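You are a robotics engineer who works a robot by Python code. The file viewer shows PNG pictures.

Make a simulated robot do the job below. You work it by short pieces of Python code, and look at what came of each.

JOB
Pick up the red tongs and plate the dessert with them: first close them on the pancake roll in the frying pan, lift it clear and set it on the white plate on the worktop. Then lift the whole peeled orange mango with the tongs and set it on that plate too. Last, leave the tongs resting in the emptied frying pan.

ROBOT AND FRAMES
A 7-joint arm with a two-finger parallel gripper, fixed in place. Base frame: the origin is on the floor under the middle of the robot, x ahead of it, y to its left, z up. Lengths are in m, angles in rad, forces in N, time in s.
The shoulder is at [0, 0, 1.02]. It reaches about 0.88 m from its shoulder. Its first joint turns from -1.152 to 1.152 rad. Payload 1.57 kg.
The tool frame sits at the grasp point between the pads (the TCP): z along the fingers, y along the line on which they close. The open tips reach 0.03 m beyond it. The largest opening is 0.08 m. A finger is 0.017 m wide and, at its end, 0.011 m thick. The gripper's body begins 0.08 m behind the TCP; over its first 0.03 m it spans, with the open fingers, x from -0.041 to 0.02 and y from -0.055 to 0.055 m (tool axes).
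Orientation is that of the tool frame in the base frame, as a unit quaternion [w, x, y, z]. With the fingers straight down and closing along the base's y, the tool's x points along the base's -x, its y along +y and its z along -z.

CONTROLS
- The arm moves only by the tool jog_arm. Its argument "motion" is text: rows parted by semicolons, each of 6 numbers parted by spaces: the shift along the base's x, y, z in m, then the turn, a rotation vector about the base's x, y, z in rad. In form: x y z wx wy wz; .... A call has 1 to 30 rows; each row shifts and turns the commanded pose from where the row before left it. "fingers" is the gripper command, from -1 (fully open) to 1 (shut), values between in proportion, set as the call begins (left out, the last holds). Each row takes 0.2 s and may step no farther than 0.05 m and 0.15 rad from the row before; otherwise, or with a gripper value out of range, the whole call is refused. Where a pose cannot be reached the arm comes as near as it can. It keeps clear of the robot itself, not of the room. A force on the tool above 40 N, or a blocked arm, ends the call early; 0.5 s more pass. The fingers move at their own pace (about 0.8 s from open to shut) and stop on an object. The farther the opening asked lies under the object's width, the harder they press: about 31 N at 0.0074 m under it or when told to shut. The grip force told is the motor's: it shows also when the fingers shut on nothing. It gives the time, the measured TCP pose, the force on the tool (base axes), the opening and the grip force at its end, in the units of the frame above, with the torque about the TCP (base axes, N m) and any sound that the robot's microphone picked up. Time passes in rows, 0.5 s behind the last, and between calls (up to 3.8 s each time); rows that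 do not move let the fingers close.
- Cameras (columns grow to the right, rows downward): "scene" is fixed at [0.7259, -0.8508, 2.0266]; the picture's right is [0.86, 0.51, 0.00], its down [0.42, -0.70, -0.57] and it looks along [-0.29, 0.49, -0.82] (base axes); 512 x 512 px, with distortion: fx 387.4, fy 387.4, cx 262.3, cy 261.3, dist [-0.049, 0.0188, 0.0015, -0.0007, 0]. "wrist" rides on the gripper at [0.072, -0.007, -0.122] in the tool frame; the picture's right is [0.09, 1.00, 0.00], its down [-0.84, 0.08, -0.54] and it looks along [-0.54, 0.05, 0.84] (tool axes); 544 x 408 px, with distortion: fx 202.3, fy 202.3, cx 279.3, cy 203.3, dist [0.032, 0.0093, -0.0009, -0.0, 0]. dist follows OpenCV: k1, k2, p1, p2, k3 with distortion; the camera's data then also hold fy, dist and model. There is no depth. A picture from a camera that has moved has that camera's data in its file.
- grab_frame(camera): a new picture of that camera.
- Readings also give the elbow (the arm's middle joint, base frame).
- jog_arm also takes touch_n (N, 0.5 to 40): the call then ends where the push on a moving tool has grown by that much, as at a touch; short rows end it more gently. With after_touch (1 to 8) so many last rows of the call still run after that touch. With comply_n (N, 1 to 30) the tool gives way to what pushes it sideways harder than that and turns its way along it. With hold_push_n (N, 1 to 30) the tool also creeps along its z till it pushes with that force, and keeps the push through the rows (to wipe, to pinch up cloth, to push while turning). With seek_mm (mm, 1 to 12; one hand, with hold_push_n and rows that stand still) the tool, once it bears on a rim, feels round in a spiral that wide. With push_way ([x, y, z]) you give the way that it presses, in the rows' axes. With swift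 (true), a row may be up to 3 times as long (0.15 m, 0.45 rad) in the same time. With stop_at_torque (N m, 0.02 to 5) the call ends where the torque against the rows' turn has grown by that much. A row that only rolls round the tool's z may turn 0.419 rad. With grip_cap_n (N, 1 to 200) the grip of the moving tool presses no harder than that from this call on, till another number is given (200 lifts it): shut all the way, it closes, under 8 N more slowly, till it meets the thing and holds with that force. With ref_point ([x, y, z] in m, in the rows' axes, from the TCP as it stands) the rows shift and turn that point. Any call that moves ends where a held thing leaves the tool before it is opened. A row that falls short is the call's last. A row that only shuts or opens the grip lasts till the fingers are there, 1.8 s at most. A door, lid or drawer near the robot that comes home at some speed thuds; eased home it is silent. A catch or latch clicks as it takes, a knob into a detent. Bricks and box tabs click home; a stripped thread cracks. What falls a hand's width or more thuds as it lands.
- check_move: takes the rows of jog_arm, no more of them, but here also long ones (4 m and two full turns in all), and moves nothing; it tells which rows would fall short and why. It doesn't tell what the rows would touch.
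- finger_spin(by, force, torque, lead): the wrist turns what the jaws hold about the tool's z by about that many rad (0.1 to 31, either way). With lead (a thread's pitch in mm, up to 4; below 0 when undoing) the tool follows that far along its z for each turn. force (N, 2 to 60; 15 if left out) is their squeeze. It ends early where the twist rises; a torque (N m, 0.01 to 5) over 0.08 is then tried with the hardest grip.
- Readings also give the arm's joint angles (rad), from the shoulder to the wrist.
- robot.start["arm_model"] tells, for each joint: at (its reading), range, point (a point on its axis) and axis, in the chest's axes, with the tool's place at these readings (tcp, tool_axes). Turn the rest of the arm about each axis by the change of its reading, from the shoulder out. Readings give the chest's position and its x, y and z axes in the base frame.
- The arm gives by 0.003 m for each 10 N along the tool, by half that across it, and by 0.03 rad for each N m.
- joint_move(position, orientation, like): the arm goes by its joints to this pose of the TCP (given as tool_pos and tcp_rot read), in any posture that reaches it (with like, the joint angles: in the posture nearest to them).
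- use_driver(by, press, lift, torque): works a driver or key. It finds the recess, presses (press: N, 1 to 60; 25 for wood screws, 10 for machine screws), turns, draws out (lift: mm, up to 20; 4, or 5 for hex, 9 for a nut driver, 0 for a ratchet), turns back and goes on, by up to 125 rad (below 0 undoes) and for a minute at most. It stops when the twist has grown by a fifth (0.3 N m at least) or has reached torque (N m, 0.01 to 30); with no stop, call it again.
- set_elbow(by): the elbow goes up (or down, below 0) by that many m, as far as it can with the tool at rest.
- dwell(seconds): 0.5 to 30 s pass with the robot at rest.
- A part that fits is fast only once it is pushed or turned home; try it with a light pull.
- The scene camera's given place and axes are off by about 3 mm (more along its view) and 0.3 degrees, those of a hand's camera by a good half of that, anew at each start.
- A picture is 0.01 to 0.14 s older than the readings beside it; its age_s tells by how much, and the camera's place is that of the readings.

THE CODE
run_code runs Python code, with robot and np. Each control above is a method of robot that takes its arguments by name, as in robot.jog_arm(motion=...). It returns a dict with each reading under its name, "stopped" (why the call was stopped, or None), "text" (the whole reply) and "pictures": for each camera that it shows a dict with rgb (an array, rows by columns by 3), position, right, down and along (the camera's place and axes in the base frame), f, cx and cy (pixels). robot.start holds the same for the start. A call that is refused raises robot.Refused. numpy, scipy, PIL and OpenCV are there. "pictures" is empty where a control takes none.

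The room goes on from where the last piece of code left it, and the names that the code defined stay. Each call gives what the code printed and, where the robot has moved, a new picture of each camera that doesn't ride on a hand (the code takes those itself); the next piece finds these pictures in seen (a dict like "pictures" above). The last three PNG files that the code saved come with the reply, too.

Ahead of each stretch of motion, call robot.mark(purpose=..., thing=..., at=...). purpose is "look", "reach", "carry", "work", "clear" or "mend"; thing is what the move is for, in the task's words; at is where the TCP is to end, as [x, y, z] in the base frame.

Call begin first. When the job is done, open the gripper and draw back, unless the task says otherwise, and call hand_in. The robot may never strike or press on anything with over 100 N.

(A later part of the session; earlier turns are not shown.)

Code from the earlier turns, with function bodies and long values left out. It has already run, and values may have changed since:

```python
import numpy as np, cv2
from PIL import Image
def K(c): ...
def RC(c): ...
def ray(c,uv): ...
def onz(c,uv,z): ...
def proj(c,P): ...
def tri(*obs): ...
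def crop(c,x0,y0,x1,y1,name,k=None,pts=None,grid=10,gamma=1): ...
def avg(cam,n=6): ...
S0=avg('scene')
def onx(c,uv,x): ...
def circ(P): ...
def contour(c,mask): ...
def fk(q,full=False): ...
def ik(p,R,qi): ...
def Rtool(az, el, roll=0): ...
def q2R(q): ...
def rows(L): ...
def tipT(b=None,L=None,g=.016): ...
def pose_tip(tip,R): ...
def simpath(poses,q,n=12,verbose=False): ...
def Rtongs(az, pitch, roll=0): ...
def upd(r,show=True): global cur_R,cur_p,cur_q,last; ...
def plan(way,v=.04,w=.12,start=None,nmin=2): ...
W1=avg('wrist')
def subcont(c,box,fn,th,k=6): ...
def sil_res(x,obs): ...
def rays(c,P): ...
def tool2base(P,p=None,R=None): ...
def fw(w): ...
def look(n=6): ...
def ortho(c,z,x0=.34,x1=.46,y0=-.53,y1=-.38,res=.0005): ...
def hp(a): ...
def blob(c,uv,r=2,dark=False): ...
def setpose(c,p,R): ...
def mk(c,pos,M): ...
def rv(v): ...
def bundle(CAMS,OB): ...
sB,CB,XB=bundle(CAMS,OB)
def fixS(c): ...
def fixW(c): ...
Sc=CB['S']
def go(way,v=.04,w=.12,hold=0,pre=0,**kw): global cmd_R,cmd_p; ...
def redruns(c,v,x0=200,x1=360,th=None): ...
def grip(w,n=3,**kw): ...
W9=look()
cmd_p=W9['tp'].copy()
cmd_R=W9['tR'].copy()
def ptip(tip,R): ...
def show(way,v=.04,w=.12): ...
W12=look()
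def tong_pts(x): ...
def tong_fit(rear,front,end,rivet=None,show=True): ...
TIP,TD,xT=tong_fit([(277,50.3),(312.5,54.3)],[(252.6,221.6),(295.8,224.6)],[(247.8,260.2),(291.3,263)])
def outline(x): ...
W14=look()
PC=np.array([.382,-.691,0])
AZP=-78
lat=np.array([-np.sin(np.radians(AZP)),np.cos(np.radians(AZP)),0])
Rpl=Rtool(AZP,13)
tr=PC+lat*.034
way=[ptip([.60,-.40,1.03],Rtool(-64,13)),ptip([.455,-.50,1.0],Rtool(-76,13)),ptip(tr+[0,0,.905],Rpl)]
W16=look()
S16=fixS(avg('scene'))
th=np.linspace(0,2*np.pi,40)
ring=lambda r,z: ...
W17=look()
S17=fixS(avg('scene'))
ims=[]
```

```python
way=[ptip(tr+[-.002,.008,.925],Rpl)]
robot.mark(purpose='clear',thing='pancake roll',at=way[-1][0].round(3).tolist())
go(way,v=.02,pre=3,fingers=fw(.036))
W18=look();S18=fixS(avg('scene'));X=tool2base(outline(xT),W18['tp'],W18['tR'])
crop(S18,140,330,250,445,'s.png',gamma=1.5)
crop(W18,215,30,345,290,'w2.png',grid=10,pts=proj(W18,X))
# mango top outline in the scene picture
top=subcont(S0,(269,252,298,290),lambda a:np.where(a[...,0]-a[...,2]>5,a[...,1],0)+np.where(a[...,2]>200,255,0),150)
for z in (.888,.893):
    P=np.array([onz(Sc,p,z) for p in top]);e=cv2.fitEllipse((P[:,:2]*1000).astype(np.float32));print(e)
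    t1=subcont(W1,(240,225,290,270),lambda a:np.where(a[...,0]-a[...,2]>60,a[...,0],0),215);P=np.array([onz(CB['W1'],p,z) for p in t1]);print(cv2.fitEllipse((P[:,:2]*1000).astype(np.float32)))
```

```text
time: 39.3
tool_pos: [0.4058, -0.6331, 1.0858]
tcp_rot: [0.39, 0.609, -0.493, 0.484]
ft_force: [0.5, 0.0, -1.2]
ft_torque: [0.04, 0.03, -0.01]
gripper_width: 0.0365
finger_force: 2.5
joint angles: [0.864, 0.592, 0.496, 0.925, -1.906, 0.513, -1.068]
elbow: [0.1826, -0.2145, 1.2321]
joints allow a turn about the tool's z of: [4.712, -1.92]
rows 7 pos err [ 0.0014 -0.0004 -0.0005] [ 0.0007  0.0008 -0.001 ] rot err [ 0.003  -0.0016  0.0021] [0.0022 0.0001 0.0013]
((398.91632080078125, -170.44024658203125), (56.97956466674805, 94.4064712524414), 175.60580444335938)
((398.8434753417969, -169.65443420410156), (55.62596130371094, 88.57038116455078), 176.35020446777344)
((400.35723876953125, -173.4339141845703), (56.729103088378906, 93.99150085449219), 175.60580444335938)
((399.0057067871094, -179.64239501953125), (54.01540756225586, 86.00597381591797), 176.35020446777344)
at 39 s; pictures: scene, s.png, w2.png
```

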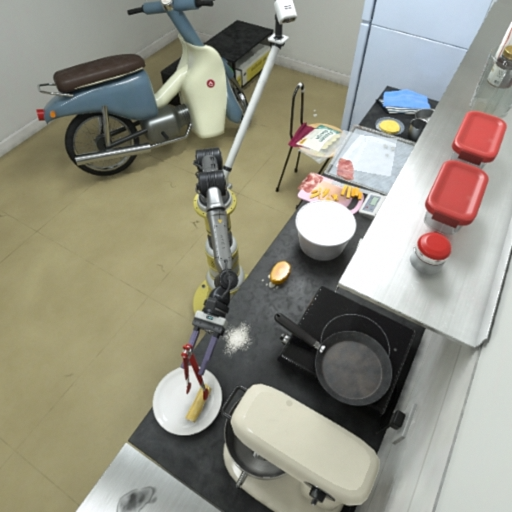

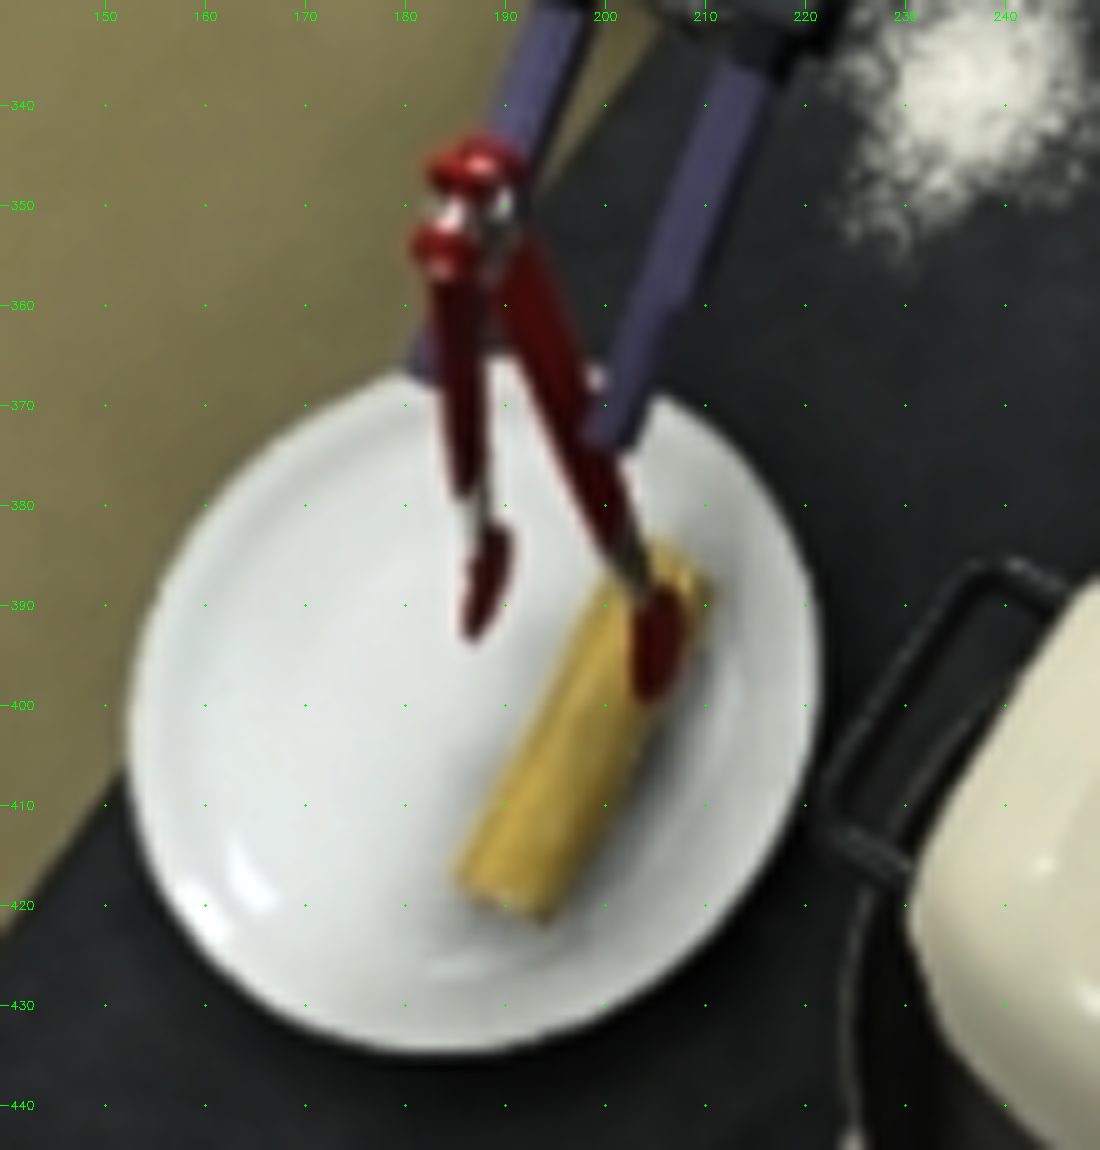

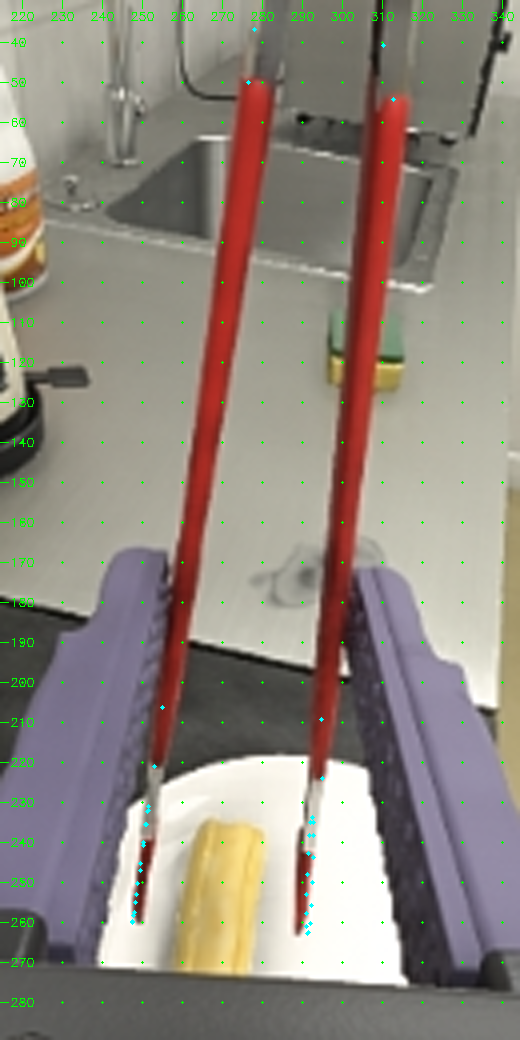

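```python
COR=np.array([-.0085,0,.03])
def pcor(c,R): return np.array(c,float)-R@COR,R
way=[pcor([.40,-.45,1.105],Rtool(-86,28)),pcor([.3985,-.182,1.07],Rtool(-94,44))]
show(way,v=.035)
robot.mark(purpose='reach',thing='peeled orange mango',at=pcor([.399,-.171,1.015],Rtool(-94,40))[0].round(3).tolist())
go(way,v=.035,hold=1)
W19=look();S19=fixS(avg('scene'))
crop(S19,235,190,335,300,'s.png',gamma=.8)
crop(W19,215,60,345,290,'w2.png',grid=10)
crop(W19,235,195,315,280,'w.png',grid=10)
```

```text
tip [ 0.413 -0.676  0.925] tcp [ 0.404 -0.633  1.086] wrist [ 0.36  -0.422  1.136] 0.567 [ 0.87  0.59  0.5   0.92 -1.91  0.51 -1.07] 0.0 ytilt 0.0
tip [ 0.412 -0.665  0.927] tcp [ 0.404 -0.624  1.089] wrist [ 0.361 -0.414  1.142] 0.563 [ 0.85  0.57  0.49  0.95 -1.88  0.52 -1.09] 0.0 ytilt -0.0
tip [ 0.409 -0.633  0.934] tcp [ 0.403 -0.597  1.098] wrist [ 0.364 -0.388  1.158] 0.55 [ 0.82  0.51  0.48  1.04 -1.79  0.56 -1.15] 0.0 ytilt -0.0
tip [ 0.406 -0.59   0.943] tcp [ 0.401 -0.562  1.108] wrist [ 0.369 -0.355  1.178] 0.536 [ 0.77  0.43  0.46  1.14 -1.66  0.61 -1.22] 0.0 ytilt 0.0
tip [ 0.402 -0.547  0.95 ] tcp [ 0.4   -0.526  1.116] wrist [ 0.373 -0.322  1.196] 0.523 [ 0.71  0.37  0.44  1.22 -1.55  0.67 -1.29] 0.0 ytilt 0.1
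tip [ 0.4   -0.504  0.955] tcp [ 0.399 -0.491  1.122] wrist [ 0.377 -0.289  1.211] 0.513 [ 0.65  0.31  0.43  1.29 -1.45  0.73 -1.34] 0.0 ytilt 0.1
tip [ 0.399 -0.461  0.959] tcp [ 0.399 -0.455  1.126] wrist [ 0.382 -0.257  1.223] 0.503 [ 0.59  0.26  0.42  1.34 -1.36  0.8  -1.37] 0.0 ytilt 0.1
tip [ 0.398 -0.418  0.959] tcp [ 0.398 -0.419  1.127] wrist [ 0.386 -0.225  1.232] 0.495 [ 0.53  0.22  0.41  1.39 -1.28  0.86 -1.39] 0.0 ytilt -0.0
tip [ 0.398 -0.375  0.959] tcp [ 0.398 -0.383  1.126] wrist [ 0.39  -0.194  1.24 ] 0.488 [ 0.46  0.19  0.41  1.42 -1.21  0.93 -1.39] 0.0 ytilt -0.1
tip [ 0.398 -0.333  0.958] tcp [ 0.398 -0.347  1.125] wrist [ 0.394 -0.162  1.246] 0.482 [ 0.39  0.16  0.4   1.45 -1.14  1.   -1.38] 0.0 ytilt -0.2
tip [ 0.399 -0.29   0.956] tcp [ 0.399 -0.311  1.122] wrist [ 0.398 -0.131  1.251] 0.478 [ 0.32  0.14  0.4   1.47 -1.08  1.07 -1.36] 0.0 ytilt -0.2
tip [ 0.399 -0.248  0.954] tcp [ 0.399 -0.275  1.119] wrist [ 0.401 -0.1    1.254] 0.475 [ 0.25  0.12  0.39  1.49 -1.02  1.13 -1.34] 0.0 ytilt -0.2
tip [ 0.4   -0.205  0.949] tcp [ 0.399 -0.239  1.113] wrist [ 0.404 -0.069  1.255] 0.473 [ 0.17  0.11  0.39  1.5  -0.96  1.2  -1.3 ] 0.0 ytilt -0.2
tip [ 0.401 -0.163  0.944] tcp [ 0.399 -0.203  1.106] wrist [ 0.408 -0.039  1.254] 0.472 [ 0.1   0.11  0.39  1.51 -0.9   1.25 -1.26] 0.0 ytilt -0.1
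tip [ 0.402 -0.132  0.938] tcp [ 0.399 -0.175  1.099] wrist [ 0.41  -0.015  1.252] 0.471 [ 0.04  0.11  0.4   1.51 -0.86  1.29 -1.22] 0.0 ytilt -0.0
tip [ 0.402 -0.121  0.936] tcp [ 0.4   -0.166  1.097] wrist [ 0.411 -0.008  1.25 ] 0.471 [ 0.02  0.12  0.4   1.51 -0.84  1.3  -1.21] 0.0 ytilt -0.0
15 every row is in reach
time: 42.7
tool_pos: [0.4005, -0.167, 1.0973]
tcp_rot: [-0.285, -0.628, 0.673, -0.268]
ft_force: [0.6, 0.6, -1.5]
ft_torque: [0.01, -0.01, 0.01]
gripper_width: 0.0365
finger_force: 2.7
joint angles: [0.019, 0.12, 0.386, 1.513, -0.841, 1.299, -1.204]
elbow: [0.1362, -0.0042, 1.3517]
joints allow a turn about the tool's z of: [4.363, -1.745]
rows 16 pos err [ 0.0009 -0.0006  0.0003] [-0.0001  0.0006  0.0007] rot err [-0.0011 -0.0027  0.0018] [ 0.0006 -0.0018 -0.0016]
at 43 s; pictures: scene, s.png, w2.png, w.png
```

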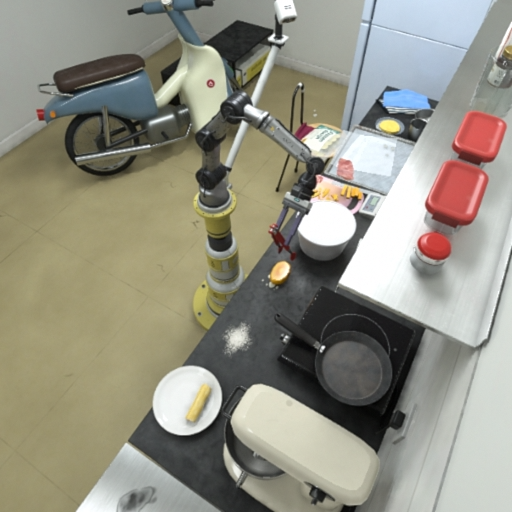

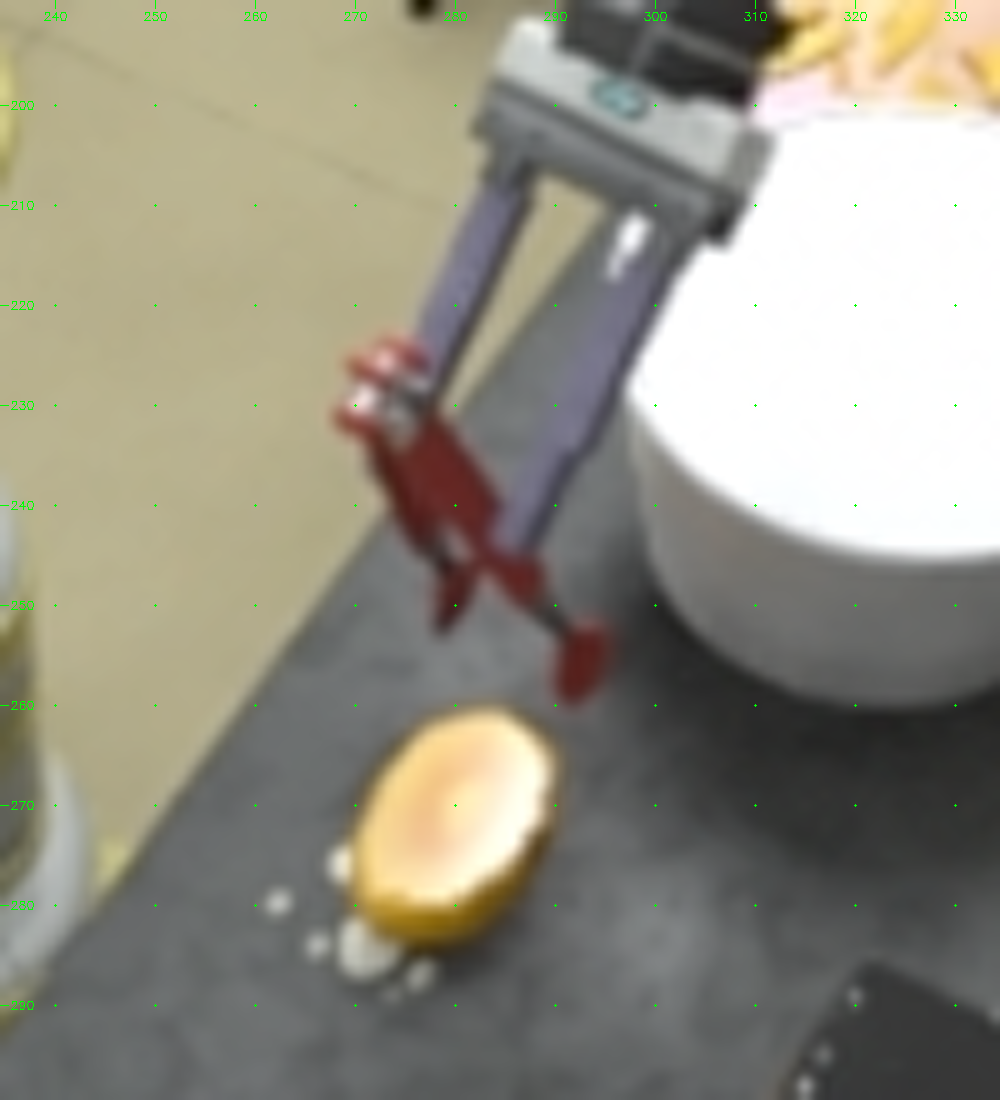

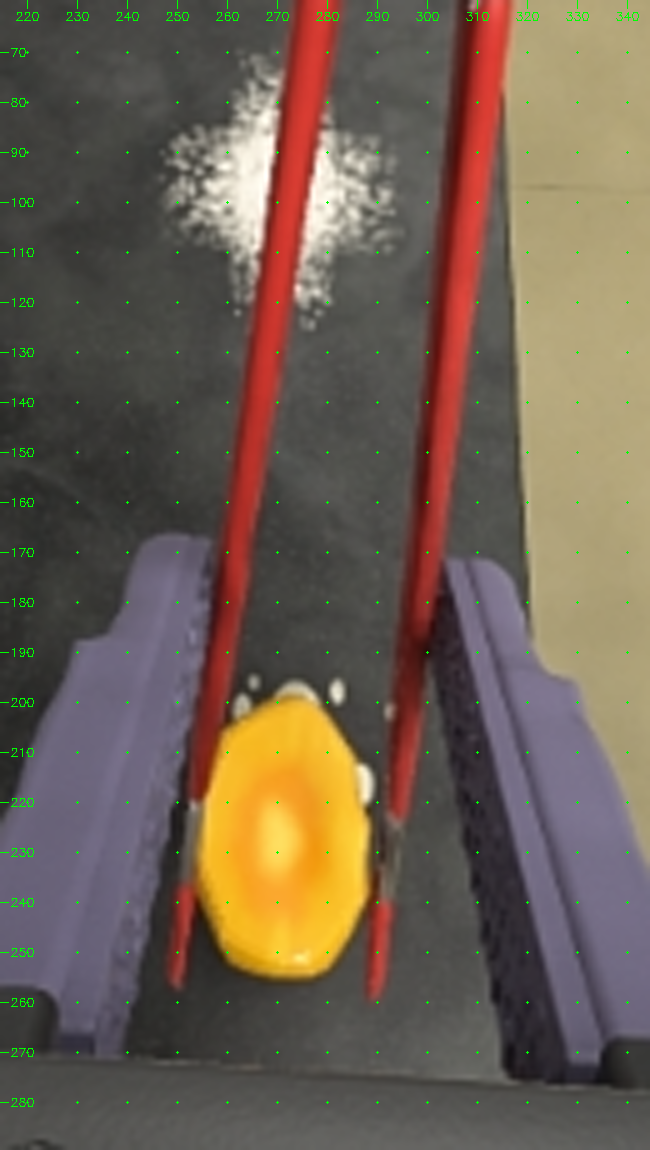

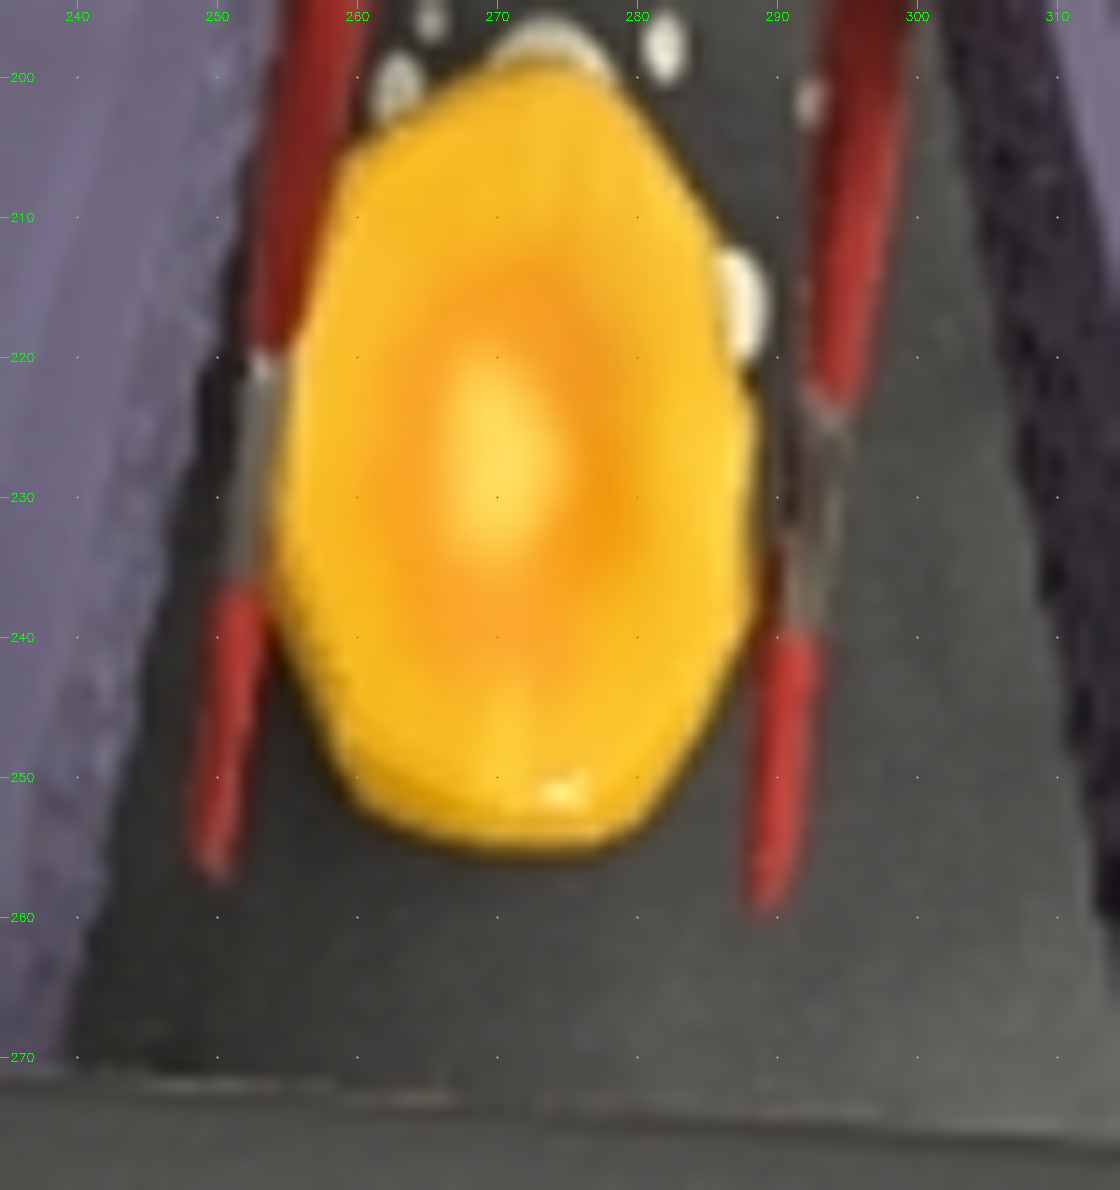

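```python
crop(W19,255,30,335,80,'t.png',grid=10)
def edge_rows(c,v0,v1,u0,u1):
    im=(c['rgb'].astype(float)/255)**2.2;out=[]
    for v in range(v0,v1):
        s_=im[v,:,1]-im[v,:,2];m=np.where(s_[u0:u1]>.2)[0]+u0
        if len(m)<6: continue
        l,r_=m[0],m[-1];tl=s_[l+2];tr_=s_[r_-2]
        out.append((v,l+1.5-np.clip(s_[l-2:l+2]/tl,0,1).sum(),r_-1.5+np.clip(s_[r_-1:r_+3]/tr_,0,1).sum()))
    return out
AZM=-94;fm=np.array([np.cos(np.radians(AZM)),np.sin(np.radians(AZM)),0]);lm=np.array([-fm[1],fm[0],0]);MC=np.array([.399,-.171,.88])
for v,l,r_ in edge_rows(W19,200,256,250,292)[::3]:
    a,b=onz(W19,(l,v),.881)-MC,onz(W19,(r_,v),.881)-MC;print(v,'%.4f %.4f | %.4f %.4f  w %.4f c %.4f'%(a@fm,a@lm,b@fm,b@lm,(a-b)@lm,(a+b)@lm/2))
print(onz(W19,blob(W19,(282,197.7)),.8605),XB['d2'])
print(redruns(W19,250,240,300),redruns(W18,253,240,300),redruns(W12,253,240,300))
print('side',tri((W9,(355,237)),(W19,(288.5,230))))
```

```text
200 0.0458 0.0096 | 0.0473 -0.0083  w 0.0180 c 0.0007
203 0.0396 0.0180 | 0.0420 -0.0122  w 0.0302 c 0.0029
206 0.0337 0.0236 | 0.0368 -0.0162  w 0.0398 c 0.0037
209 0.0281 0.0249 | 0.0315 -0.0199  w 0.0448 c 0.0025
212 0.0226 0.0260 | 0.0263 -0.0231  w 0.0491 c 0.0014
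215 0.0172 0.0268 | 0.0212 -0.0269  w 0.0537 c -0.0001
218 0.0117 0.0279 | 0.0159 -0.0285  w 0.0564 c -0.0003
221 0.0063 0.0290 | 0.0104 -0.0265  w 0.0556 c 0.0013
224 0.0011 0.0291 | 0.0052 -0.0285  w 0.0576 c 0.0003
227 -0.0042 0.0292 | -0.0001 -0.0289  w 0.0580 c 0.0001
230 -0.0094 0.0293 | -0.0054 -0.0285  w 0.0578 c 0.0004
233 -0.0145 0.0285 | -0.0106 -0.0286  w 0.0571 c -0.0001
236 -0.0195 0.0267 | -0.0157 -0.0291  w 0.0558 c -0.0012
239 -0.0244 0.0246 | -0.0208 -0.0292  w 0.0537 c -0.0023
242 -0.0294 0.0228 | -0.0261 -0.0271  w 0.0498 c -0.0021
245 -0.0342 0.0203 | -0.0313 -0.0254  w 0.0456 c -0.0026
248 -0.0391 0.0188 | -0.0365 -0.0226  w 0.0414 c -0.0019
251 -0.0439 0.0160 | -0.0416 -0.0198  w 0.0358 c -0.0019
254 -0.0481 0.0045 | -0.0469 -0.0152  w 0.0198 c -0.0053
[ 0.3788 -0.2268  0.8605] [ 0.3782 -0.2275  0.8602]
[(np.float64(248.390625), np.float64(252.1846153846154)), (np.float64(259.4761904761905), np.float64(282.5394736842105)), (np.float64(288.29891304347825), np.float64(292.15432098765433))] [(np.float64(247.72321428571428), np.float64(251.6125)), (np.float64(260.484375), np.float64(279.48809523809524)), (np.float64(288.28225806451616), np.float64(292.0426829268293))] [(np.float64(246.775), np.float64(274.7741935483871)), (np.float64(290.22727272727275), np.float64(294.31666666666666))]
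side (array([ 0.3685, -0.1635,  0.8806]), [0.001, 0.001])
at 43 s; pictures: t.png
```

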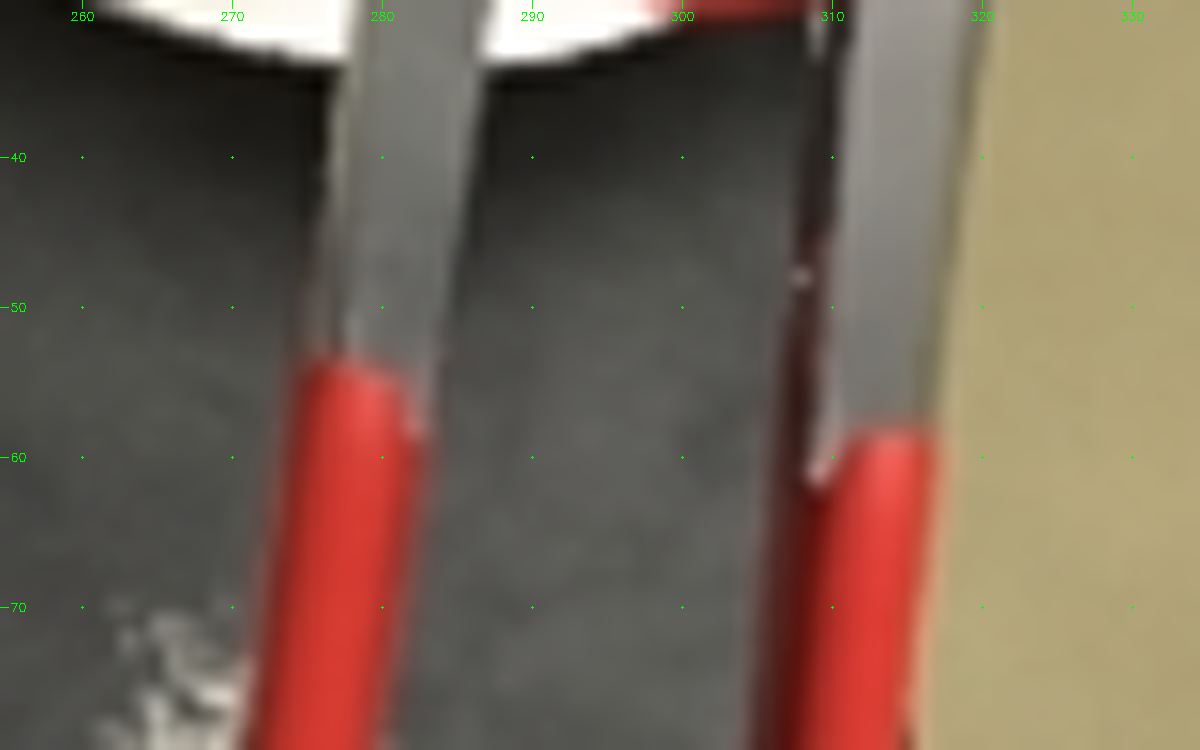

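```python
TIP,TD,xT=tong_fit([(278,53.5),(313.7,57.8)],[(253.6,219.6),(294.2,223.3)],[(249.6,257.3),(289,260)])
Rm=Rtool(AZM,90-np.degrees(xT[2]))
t0=MC+fm*(-.049)+lm*(-.001)
way=[ptip([t0[0],t0[1],.905],Rtool(AZM,27)),ptip([t0[0],t0[1],.866],Rm)]
robot.mark(purpose='reach',thing='peeled orange mango',at=ptip([.399,-.169,.867],Rm)[0].round(3).tolist())
go(way,v=.016,w=.07)
W20=look();X=tool2base(outline(xT),W20['tp'],W20['tR']);print(tool2base(TIP,W20['tp'],W20['tR']))
crop(W20,230,175,320,280,'w.png',grid=10,pts=proj(W20,X))
```

```text
beta 68.7 corner s 0.1117 h 0.0004 tip [-0.1457 -0.0004  0.0838] gap cc 0.0563 res [-0.2  0.1  0.7  0.2 -0.4  0.1  0.2 -0.1 -0.5 -0.4  0.3 -0. ]
time: 44.7
tool_pos: [0.404, -0.0976, 1.0334]
tcp_rot: [-0.413, -0.563, 0.603, -0.385]
ft_force: [0.0, 0.3, -1.5]
ft_torque: [0.08, -0.01, 0.02]
gripper_width: 0.0365
finger_force: 2.4
joint angles: [-0.251, 0.288, 0.543, 1.538, -1.086, 1.517, -0.726]
elbow: [0.203, 0.0528, 1.3016]
joints allow a turn about the tool's z of: [4.014, -2.269]
rows 9 pos err [ 0.0013 -0.0008  0.0013] [ 0.0002 -0.0009  0.0003] rot err [-0.0006  0.0008  0.0007] [ 0.0009  0.0012 -0.0017]
[[ 0.4024 -0.1229  0.8662]]
at 45 s; pictures: scene, w.png
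```

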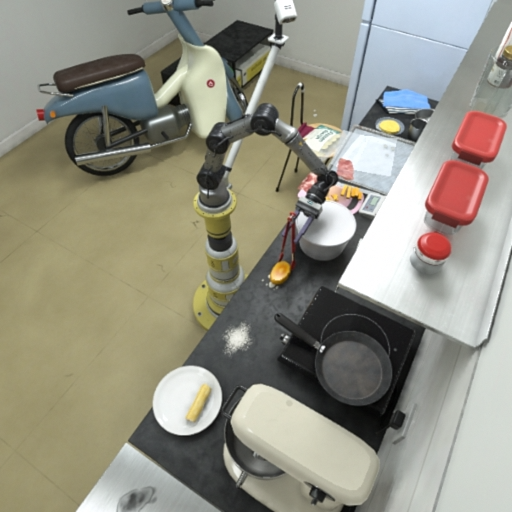

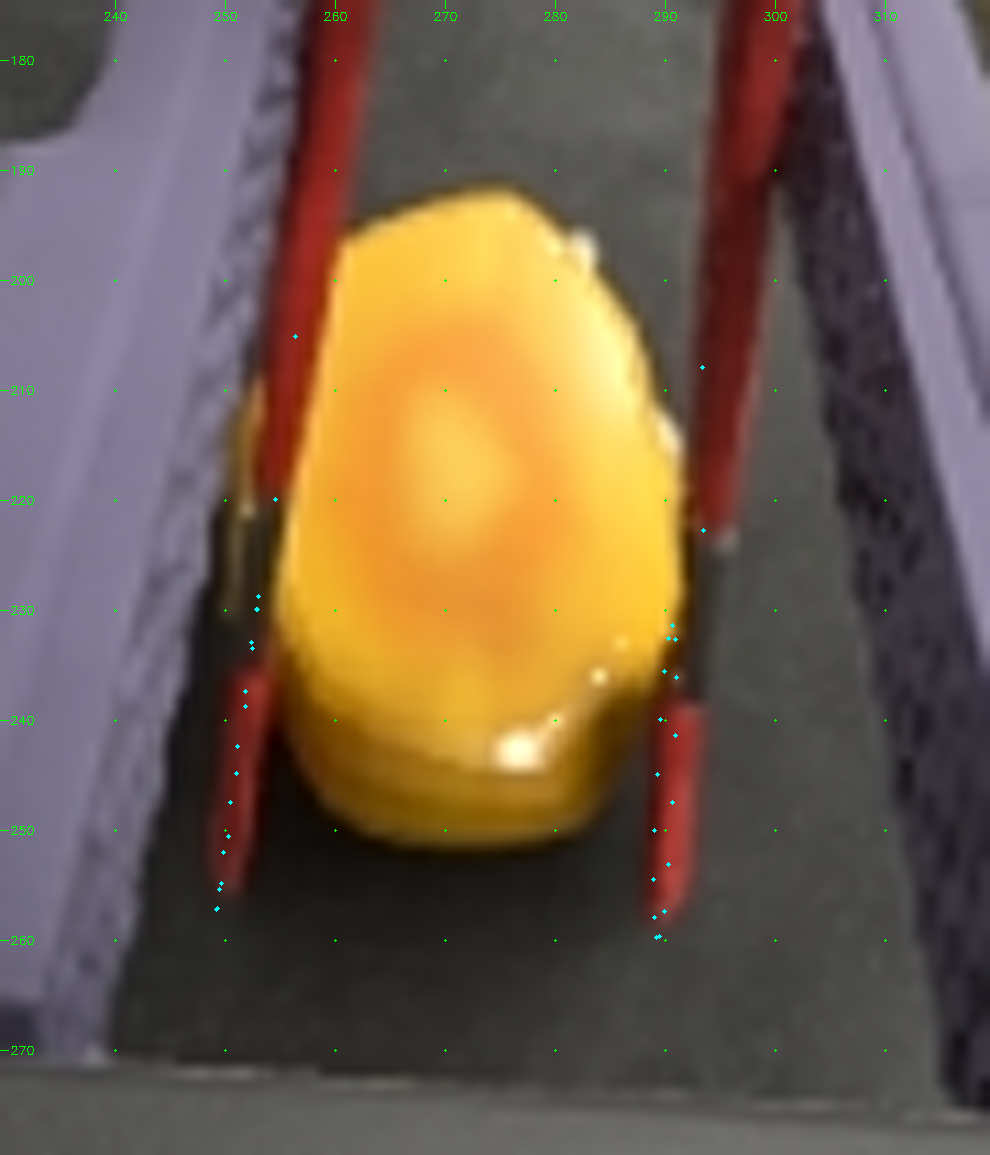

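```python
grip(.040,1)
W21=look();X=tool2base(outline(xT),W21['tp'],W21['tR'])
for v in (244,248,252,255): print(v,np.round(redruns(W21,v,240,300),2).tolist(),np.round(redruns(W20,v,240,300),2).tolist())
crop(W21,230,175,320,280,'w.png',grid=10)
crop(W21,255,30,335,80,'t.png',grid=10)
for v,l,r_ in edge_rows(W21,205,236,247,294)[::2]:
    a,b=onz(W21,(l,v),.881)-MC,onz(W21,(r_,v),.881)-MC;print(v,'%.4f %.4f | %.4f %.4f  w %.4f c %.4f'%(a@fm,a@lm,b@fm,b@lm,(a-b)@lm,(a+b)@lm/2))
```

```text
asked 0.04 width 0.0404 force 2.1 mean [0.0, -0.38, -0.73] None
244 [[246.83, 250.79], [257.85, 285.44], [292.03, 295.93]] [[249.67, 253.64], [257.29, 284.83], [289.12, 293.07]]
248 [[246.23, 250.28], [261.16, 283.14], [291.88, 295.63]] [[249.23, 253.19], [260.57, 283.19], [288.98, 292.73]]
252 [[245.88, 249.6], [291.61, 295.45]] [[248.63, 252.58], [288.71, 292.52]]
255 [[291.44, 294.97]] [[248.69, 252.25], [288.55, 292.21]]
205 0.0233 0.0253 | 0.0279 -0.0231  w 0.0484 c 0.0011
207 0.0194 0.0254 | 0.0241 -0.0242  w 0.0496 c 0.0006
209 0.0156 0.0258 | 0.0203 -0.0247  w 0.0505 c 0.0005
211 0.0118 0.0265 | 0.0166 -0.0257  w 0.0522 c 0.0004
213 0.0081 0.0267 | 0.0130 -0.0279  w 0.0546 c -0.0006
215 0.0044 0.0270 | 0.0094 -0.0291  w 0.0561 c -0.0010
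217 0.0008 0.0272 | 0.0057 -0.0292  w 0.0564 c -0.0010
219 -0.0027 0.0274 | 0.0021 -0.0294  w 0.0568 c -0.0010
221 -0.0062 0.0274 | -0.0014 -0.0291  w 0.0565 c -0.0008
223 -0.0097 0.0272 | -0.0050 -0.0290  w 0.0562 c -0.0009
225 -0.0130 0.0272 | -0.0084 -0.0292  w 0.0564 c -0.0010
227 -0.0163 0.0258 | -0.0118 -0.0297  w 0.0555 c -0.0020
229 -0.0195 0.0243 | -0.0151 -0.0299  w 0.0542 c -0.0028
231 -0.0226 0.0226 | -0.0185 -0.0298  w 0.0524 c -0.0036
233 -0.0257 0.0210 | -0.0218 -0.0295  w 0.0506 c -0.0043
235 -0.0287 0.0188 | -0.0252 -0.0268  w 0.0455 c -0.0040
at 45 s; pictures: scene, w.png, t.png
```

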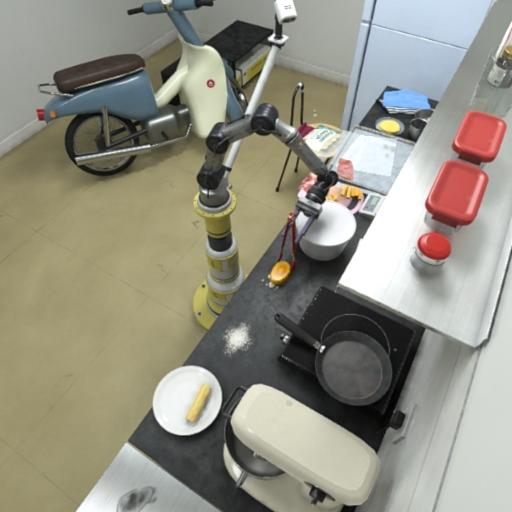

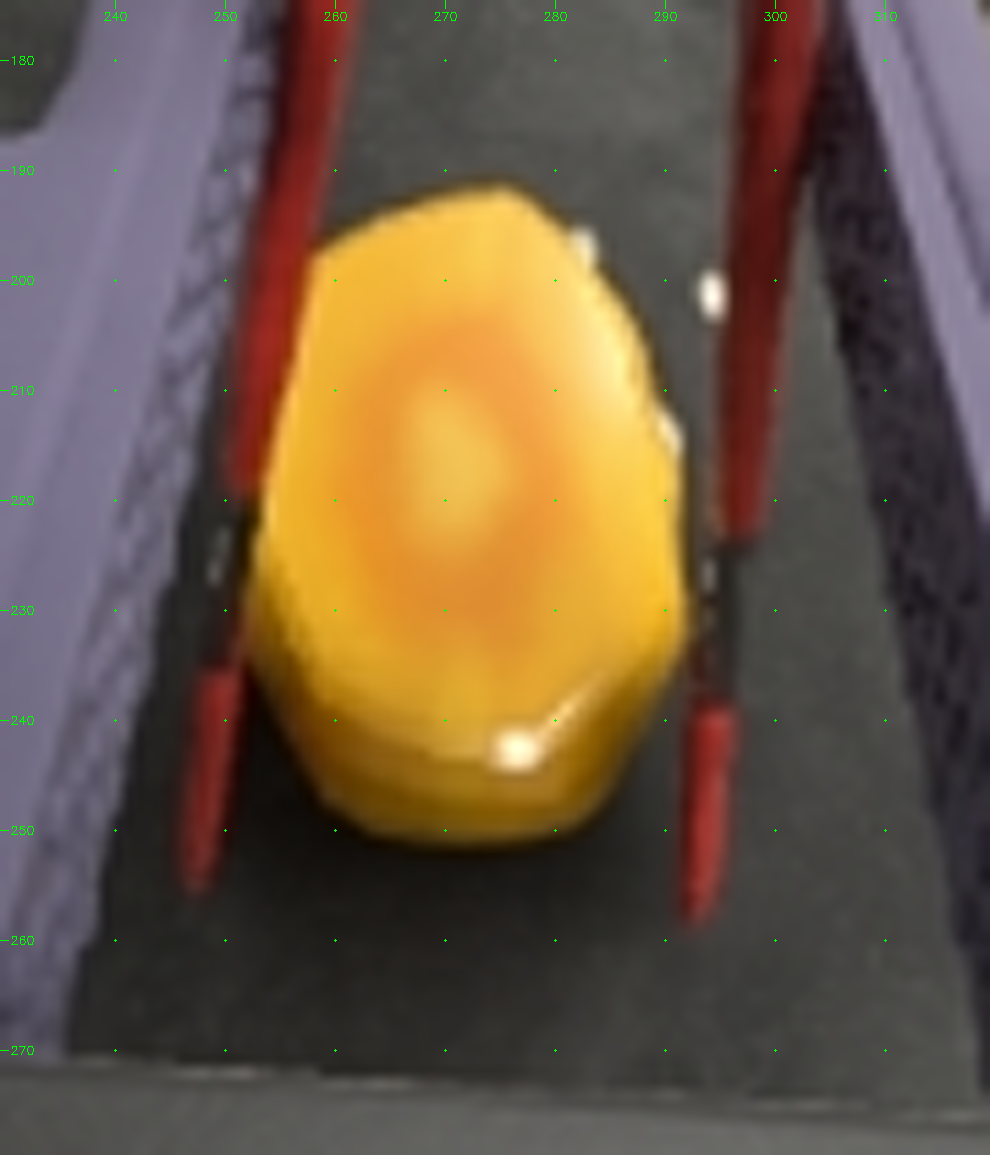

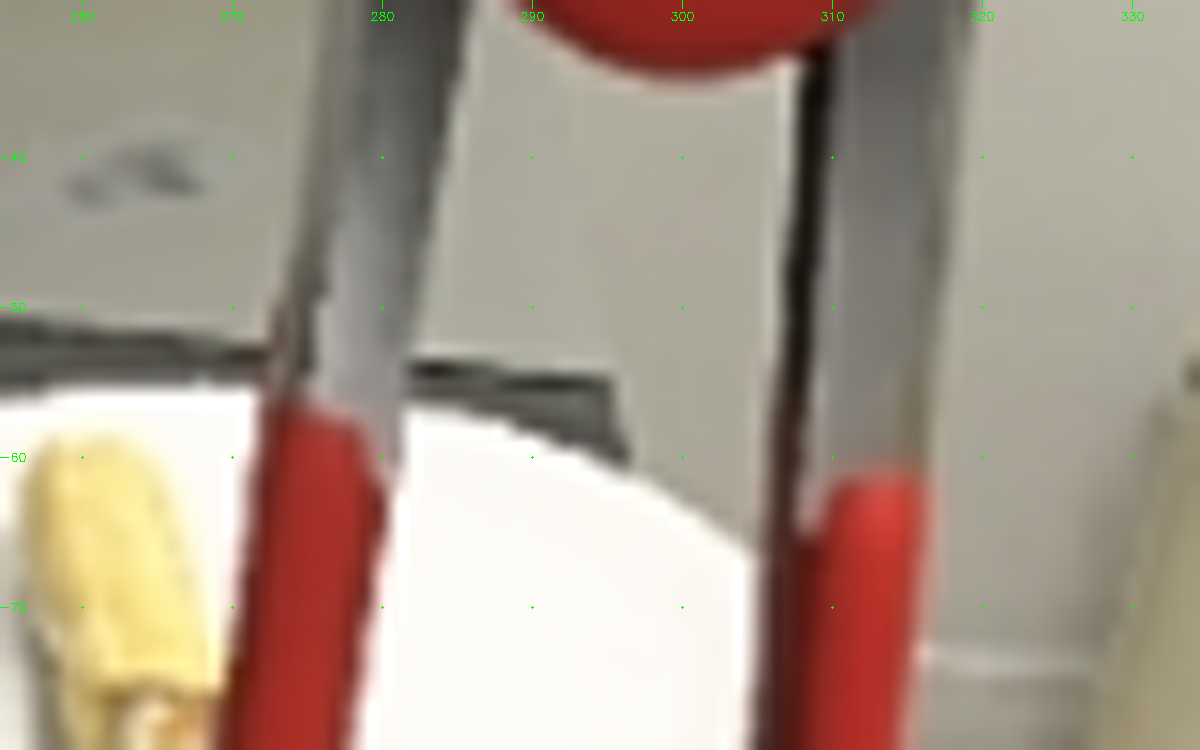

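```python
TIP,TD,xT=tong_fit([(275.7,56.6),(312.8,61)],[(251.3,219.2),(296.6,223.3)],[(247.2,255.8),(292.8,258.8)])
tn=tool2base(TIP,W21['tp'],W21['tR'])[0];print('tip',tn,(tn-MC)@fm,(tn-MC)@lm)
e=[(onz(W21,p,.881)-MC) for p in [(250.2,248),(291.7,251)]];print([(a@fm,a@lm) for a in e])
cl=(e[0]+e[1])@lm/2;cf=(tn-MC)@fm
d1=fm*(-.002-cf)+lm*(-.0006-cl)+[0,0,.8685-tn[2]];d0=fm*(-.028-cf)+lm*(-.0014-cl)+[0,0,.868-tn[2]];print(d0,d1)
assert abs(d1@lm)<.004
go([(cmd_p+d0,cmd_R),(cmd_p+d1,cmd_R)],v=.006,hold=2)
W22=look();S22=fixS(avg('scene'));X=tool2base(outline(xT),W22['tp'],W22['tR']);print(tool2base(TIP,W22['tp'],W22['tR']))
crop(W22,230,190,320,290,'w.png',grid=10,pts=proj(W22,np.r_[X,[MC+fm*.0485]]))
crop(S22,255,230,315,295,'s.png',gamma=.8)
```

```text
beta 67.8 corner s 0.1112 h 0.0002 tip [-0.1452  0.0004  0.0861] gap cc 0.0652 res [-0.2  0.1  0.6  0.2 -0.3  0.1  0.2 -0.  -0.2 -0.4  0.1  0. ]
tip [ 0.4014 -0.1247  0.8655] -0.046341485797581204 -0.0008825327311063182
[(np.float64(-0.04908197142137213), np.float64(0.02717455656764345)), (np.float64(-0.04948713476044224), np.float64(-0.0301025855075981))]
[-0.0012 -0.0183  0.0025] [-0.0022 -0.0443  0.003 ]
time: 47.6
tool_pos: [0.402, -0.1421, 1.0336]
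tcp_rot: [-0.413, -0.564, 0.604, -0.383]
ft_force: [-0.7, -0.1, -1.1]
mean force: [0.16, -0.27, -0.68]
ft_torque: [0.02, 0.0, 0.0]
gripper_width: 0.0404
finger_force: 2.4
joint angles: [-0.15, 0.255, 0.553, 1.574, -1.157, 1.445, -0.745]
elbow: [0.1972, 0.0299, 1.3071]
joints allow a turn about the tool's z of: [4.014, -2.269]
rows 11 pos err [ 0.0015 -0.001  -0.0016] [ 0.0009 -0.0007 -0.001 ] rot err [ 0.0034  0.003  -0.0008] [0.0034 0.0005 0.0003]
[[ 0.3988 -0.1689  0.8669]]
at 48 s; pictures: scene, w.png, s.png
```

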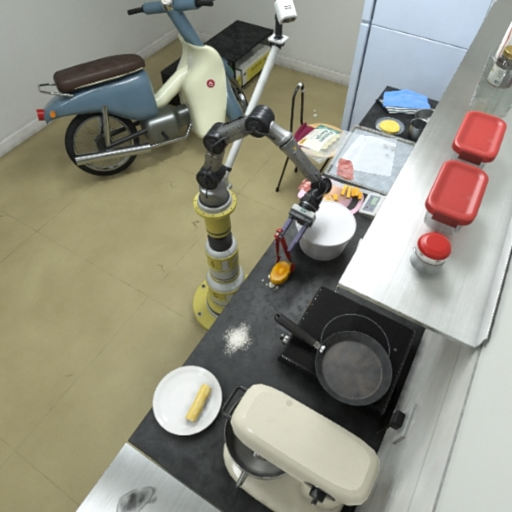

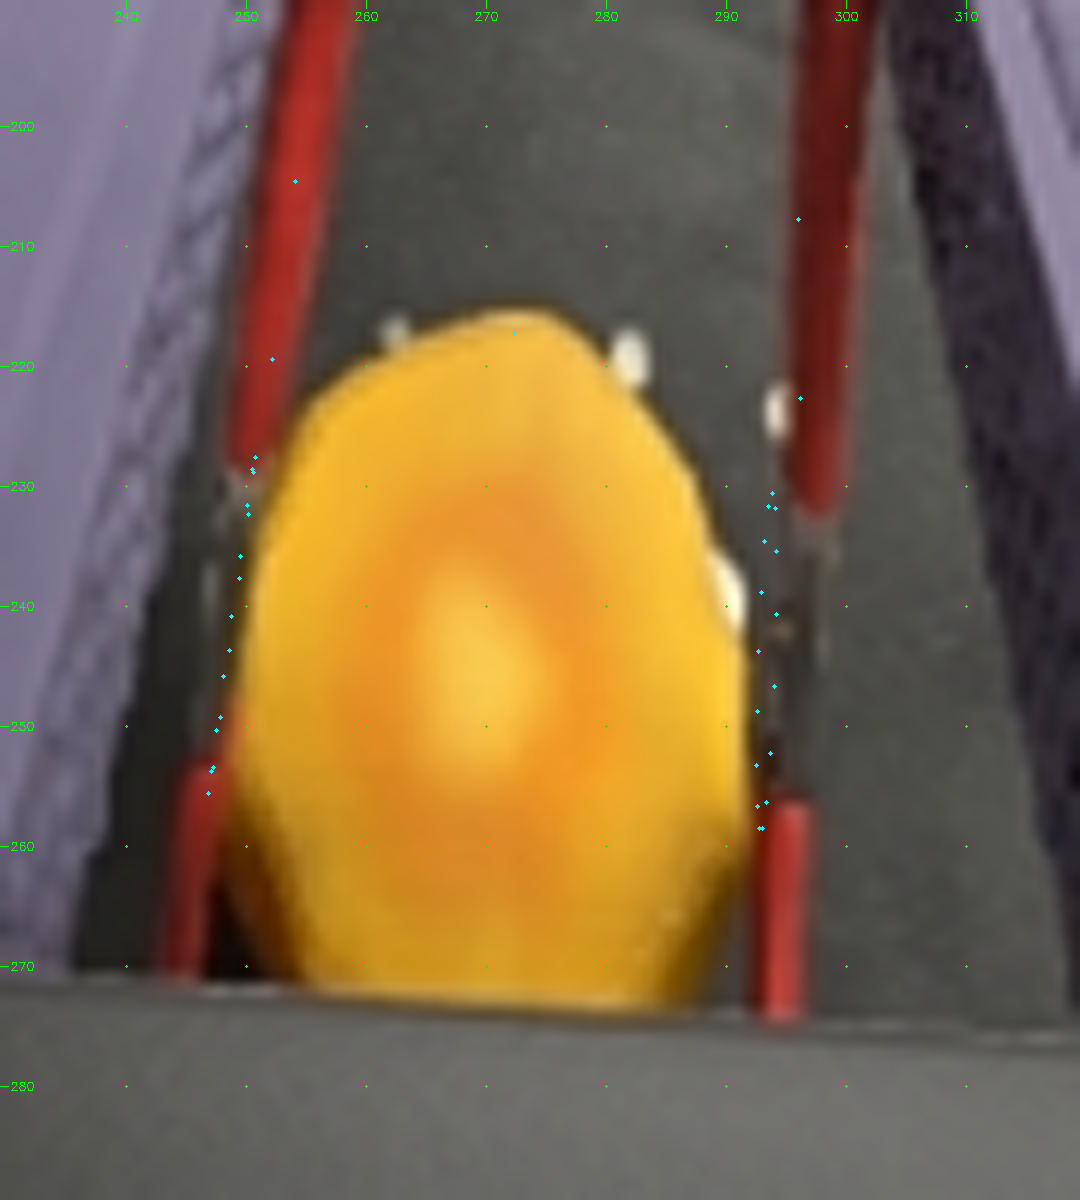

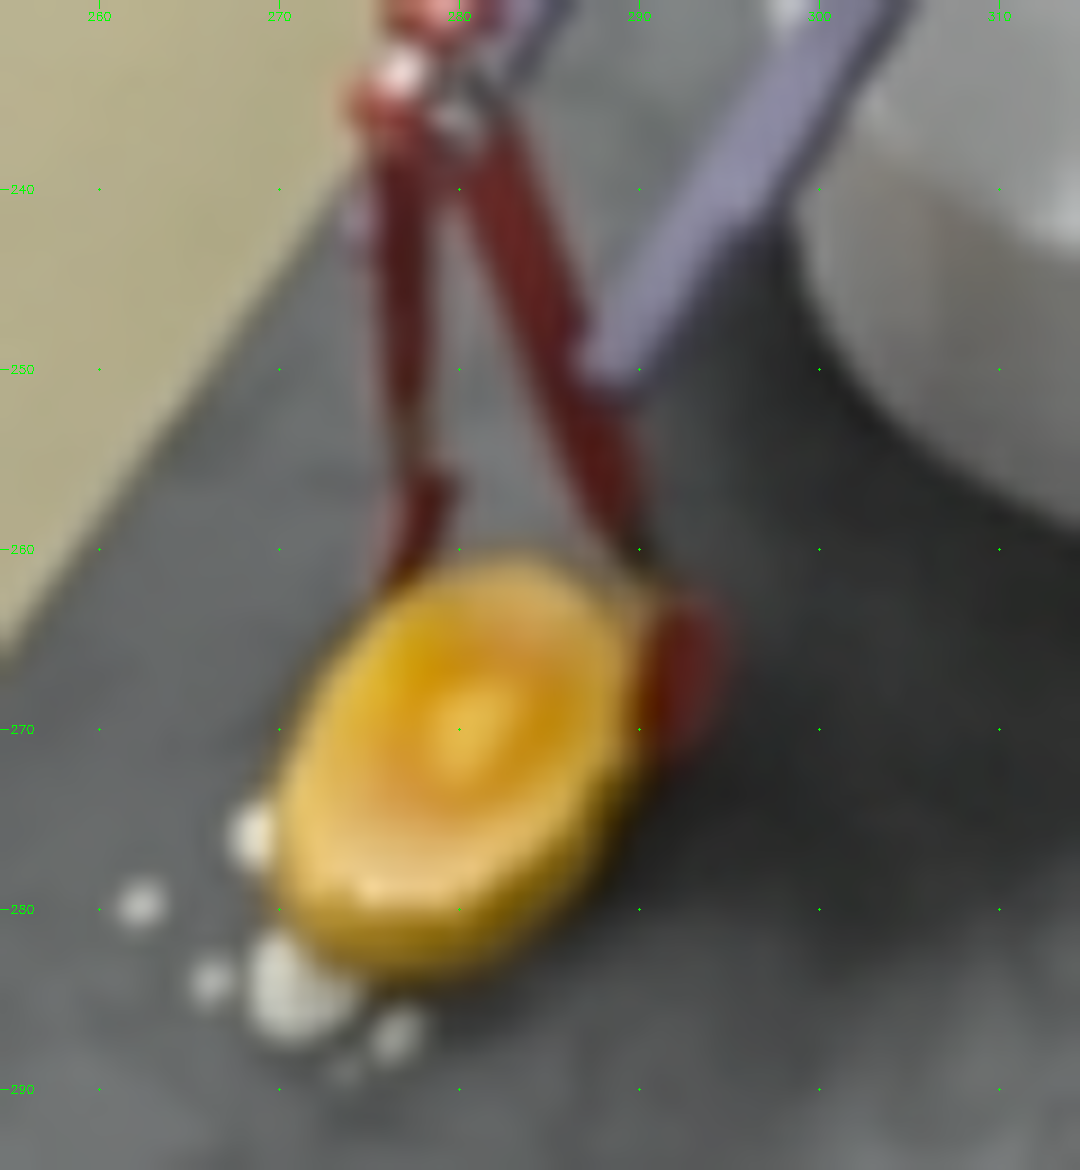

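```python
crop(W22,255,0,335,50,'t.png',grid=10)
for v in (258,262,266,269): print(v,np.round(redruns(W22,v,238,302),2).tolist())
crop(W22,235,225,305,280,'w.png',grid=10,gamma=.55)
```

```text
258 [[244.83, 296.82]]
262 [[244.85, 296.72]]
266 [[243.33, 247.51], [251.72, 296.43]]
269 [[242.82, 246.91], [252.78, 287.95], [292.49, 296.49]]
at 48 s; pictures: t.png, w.png
```

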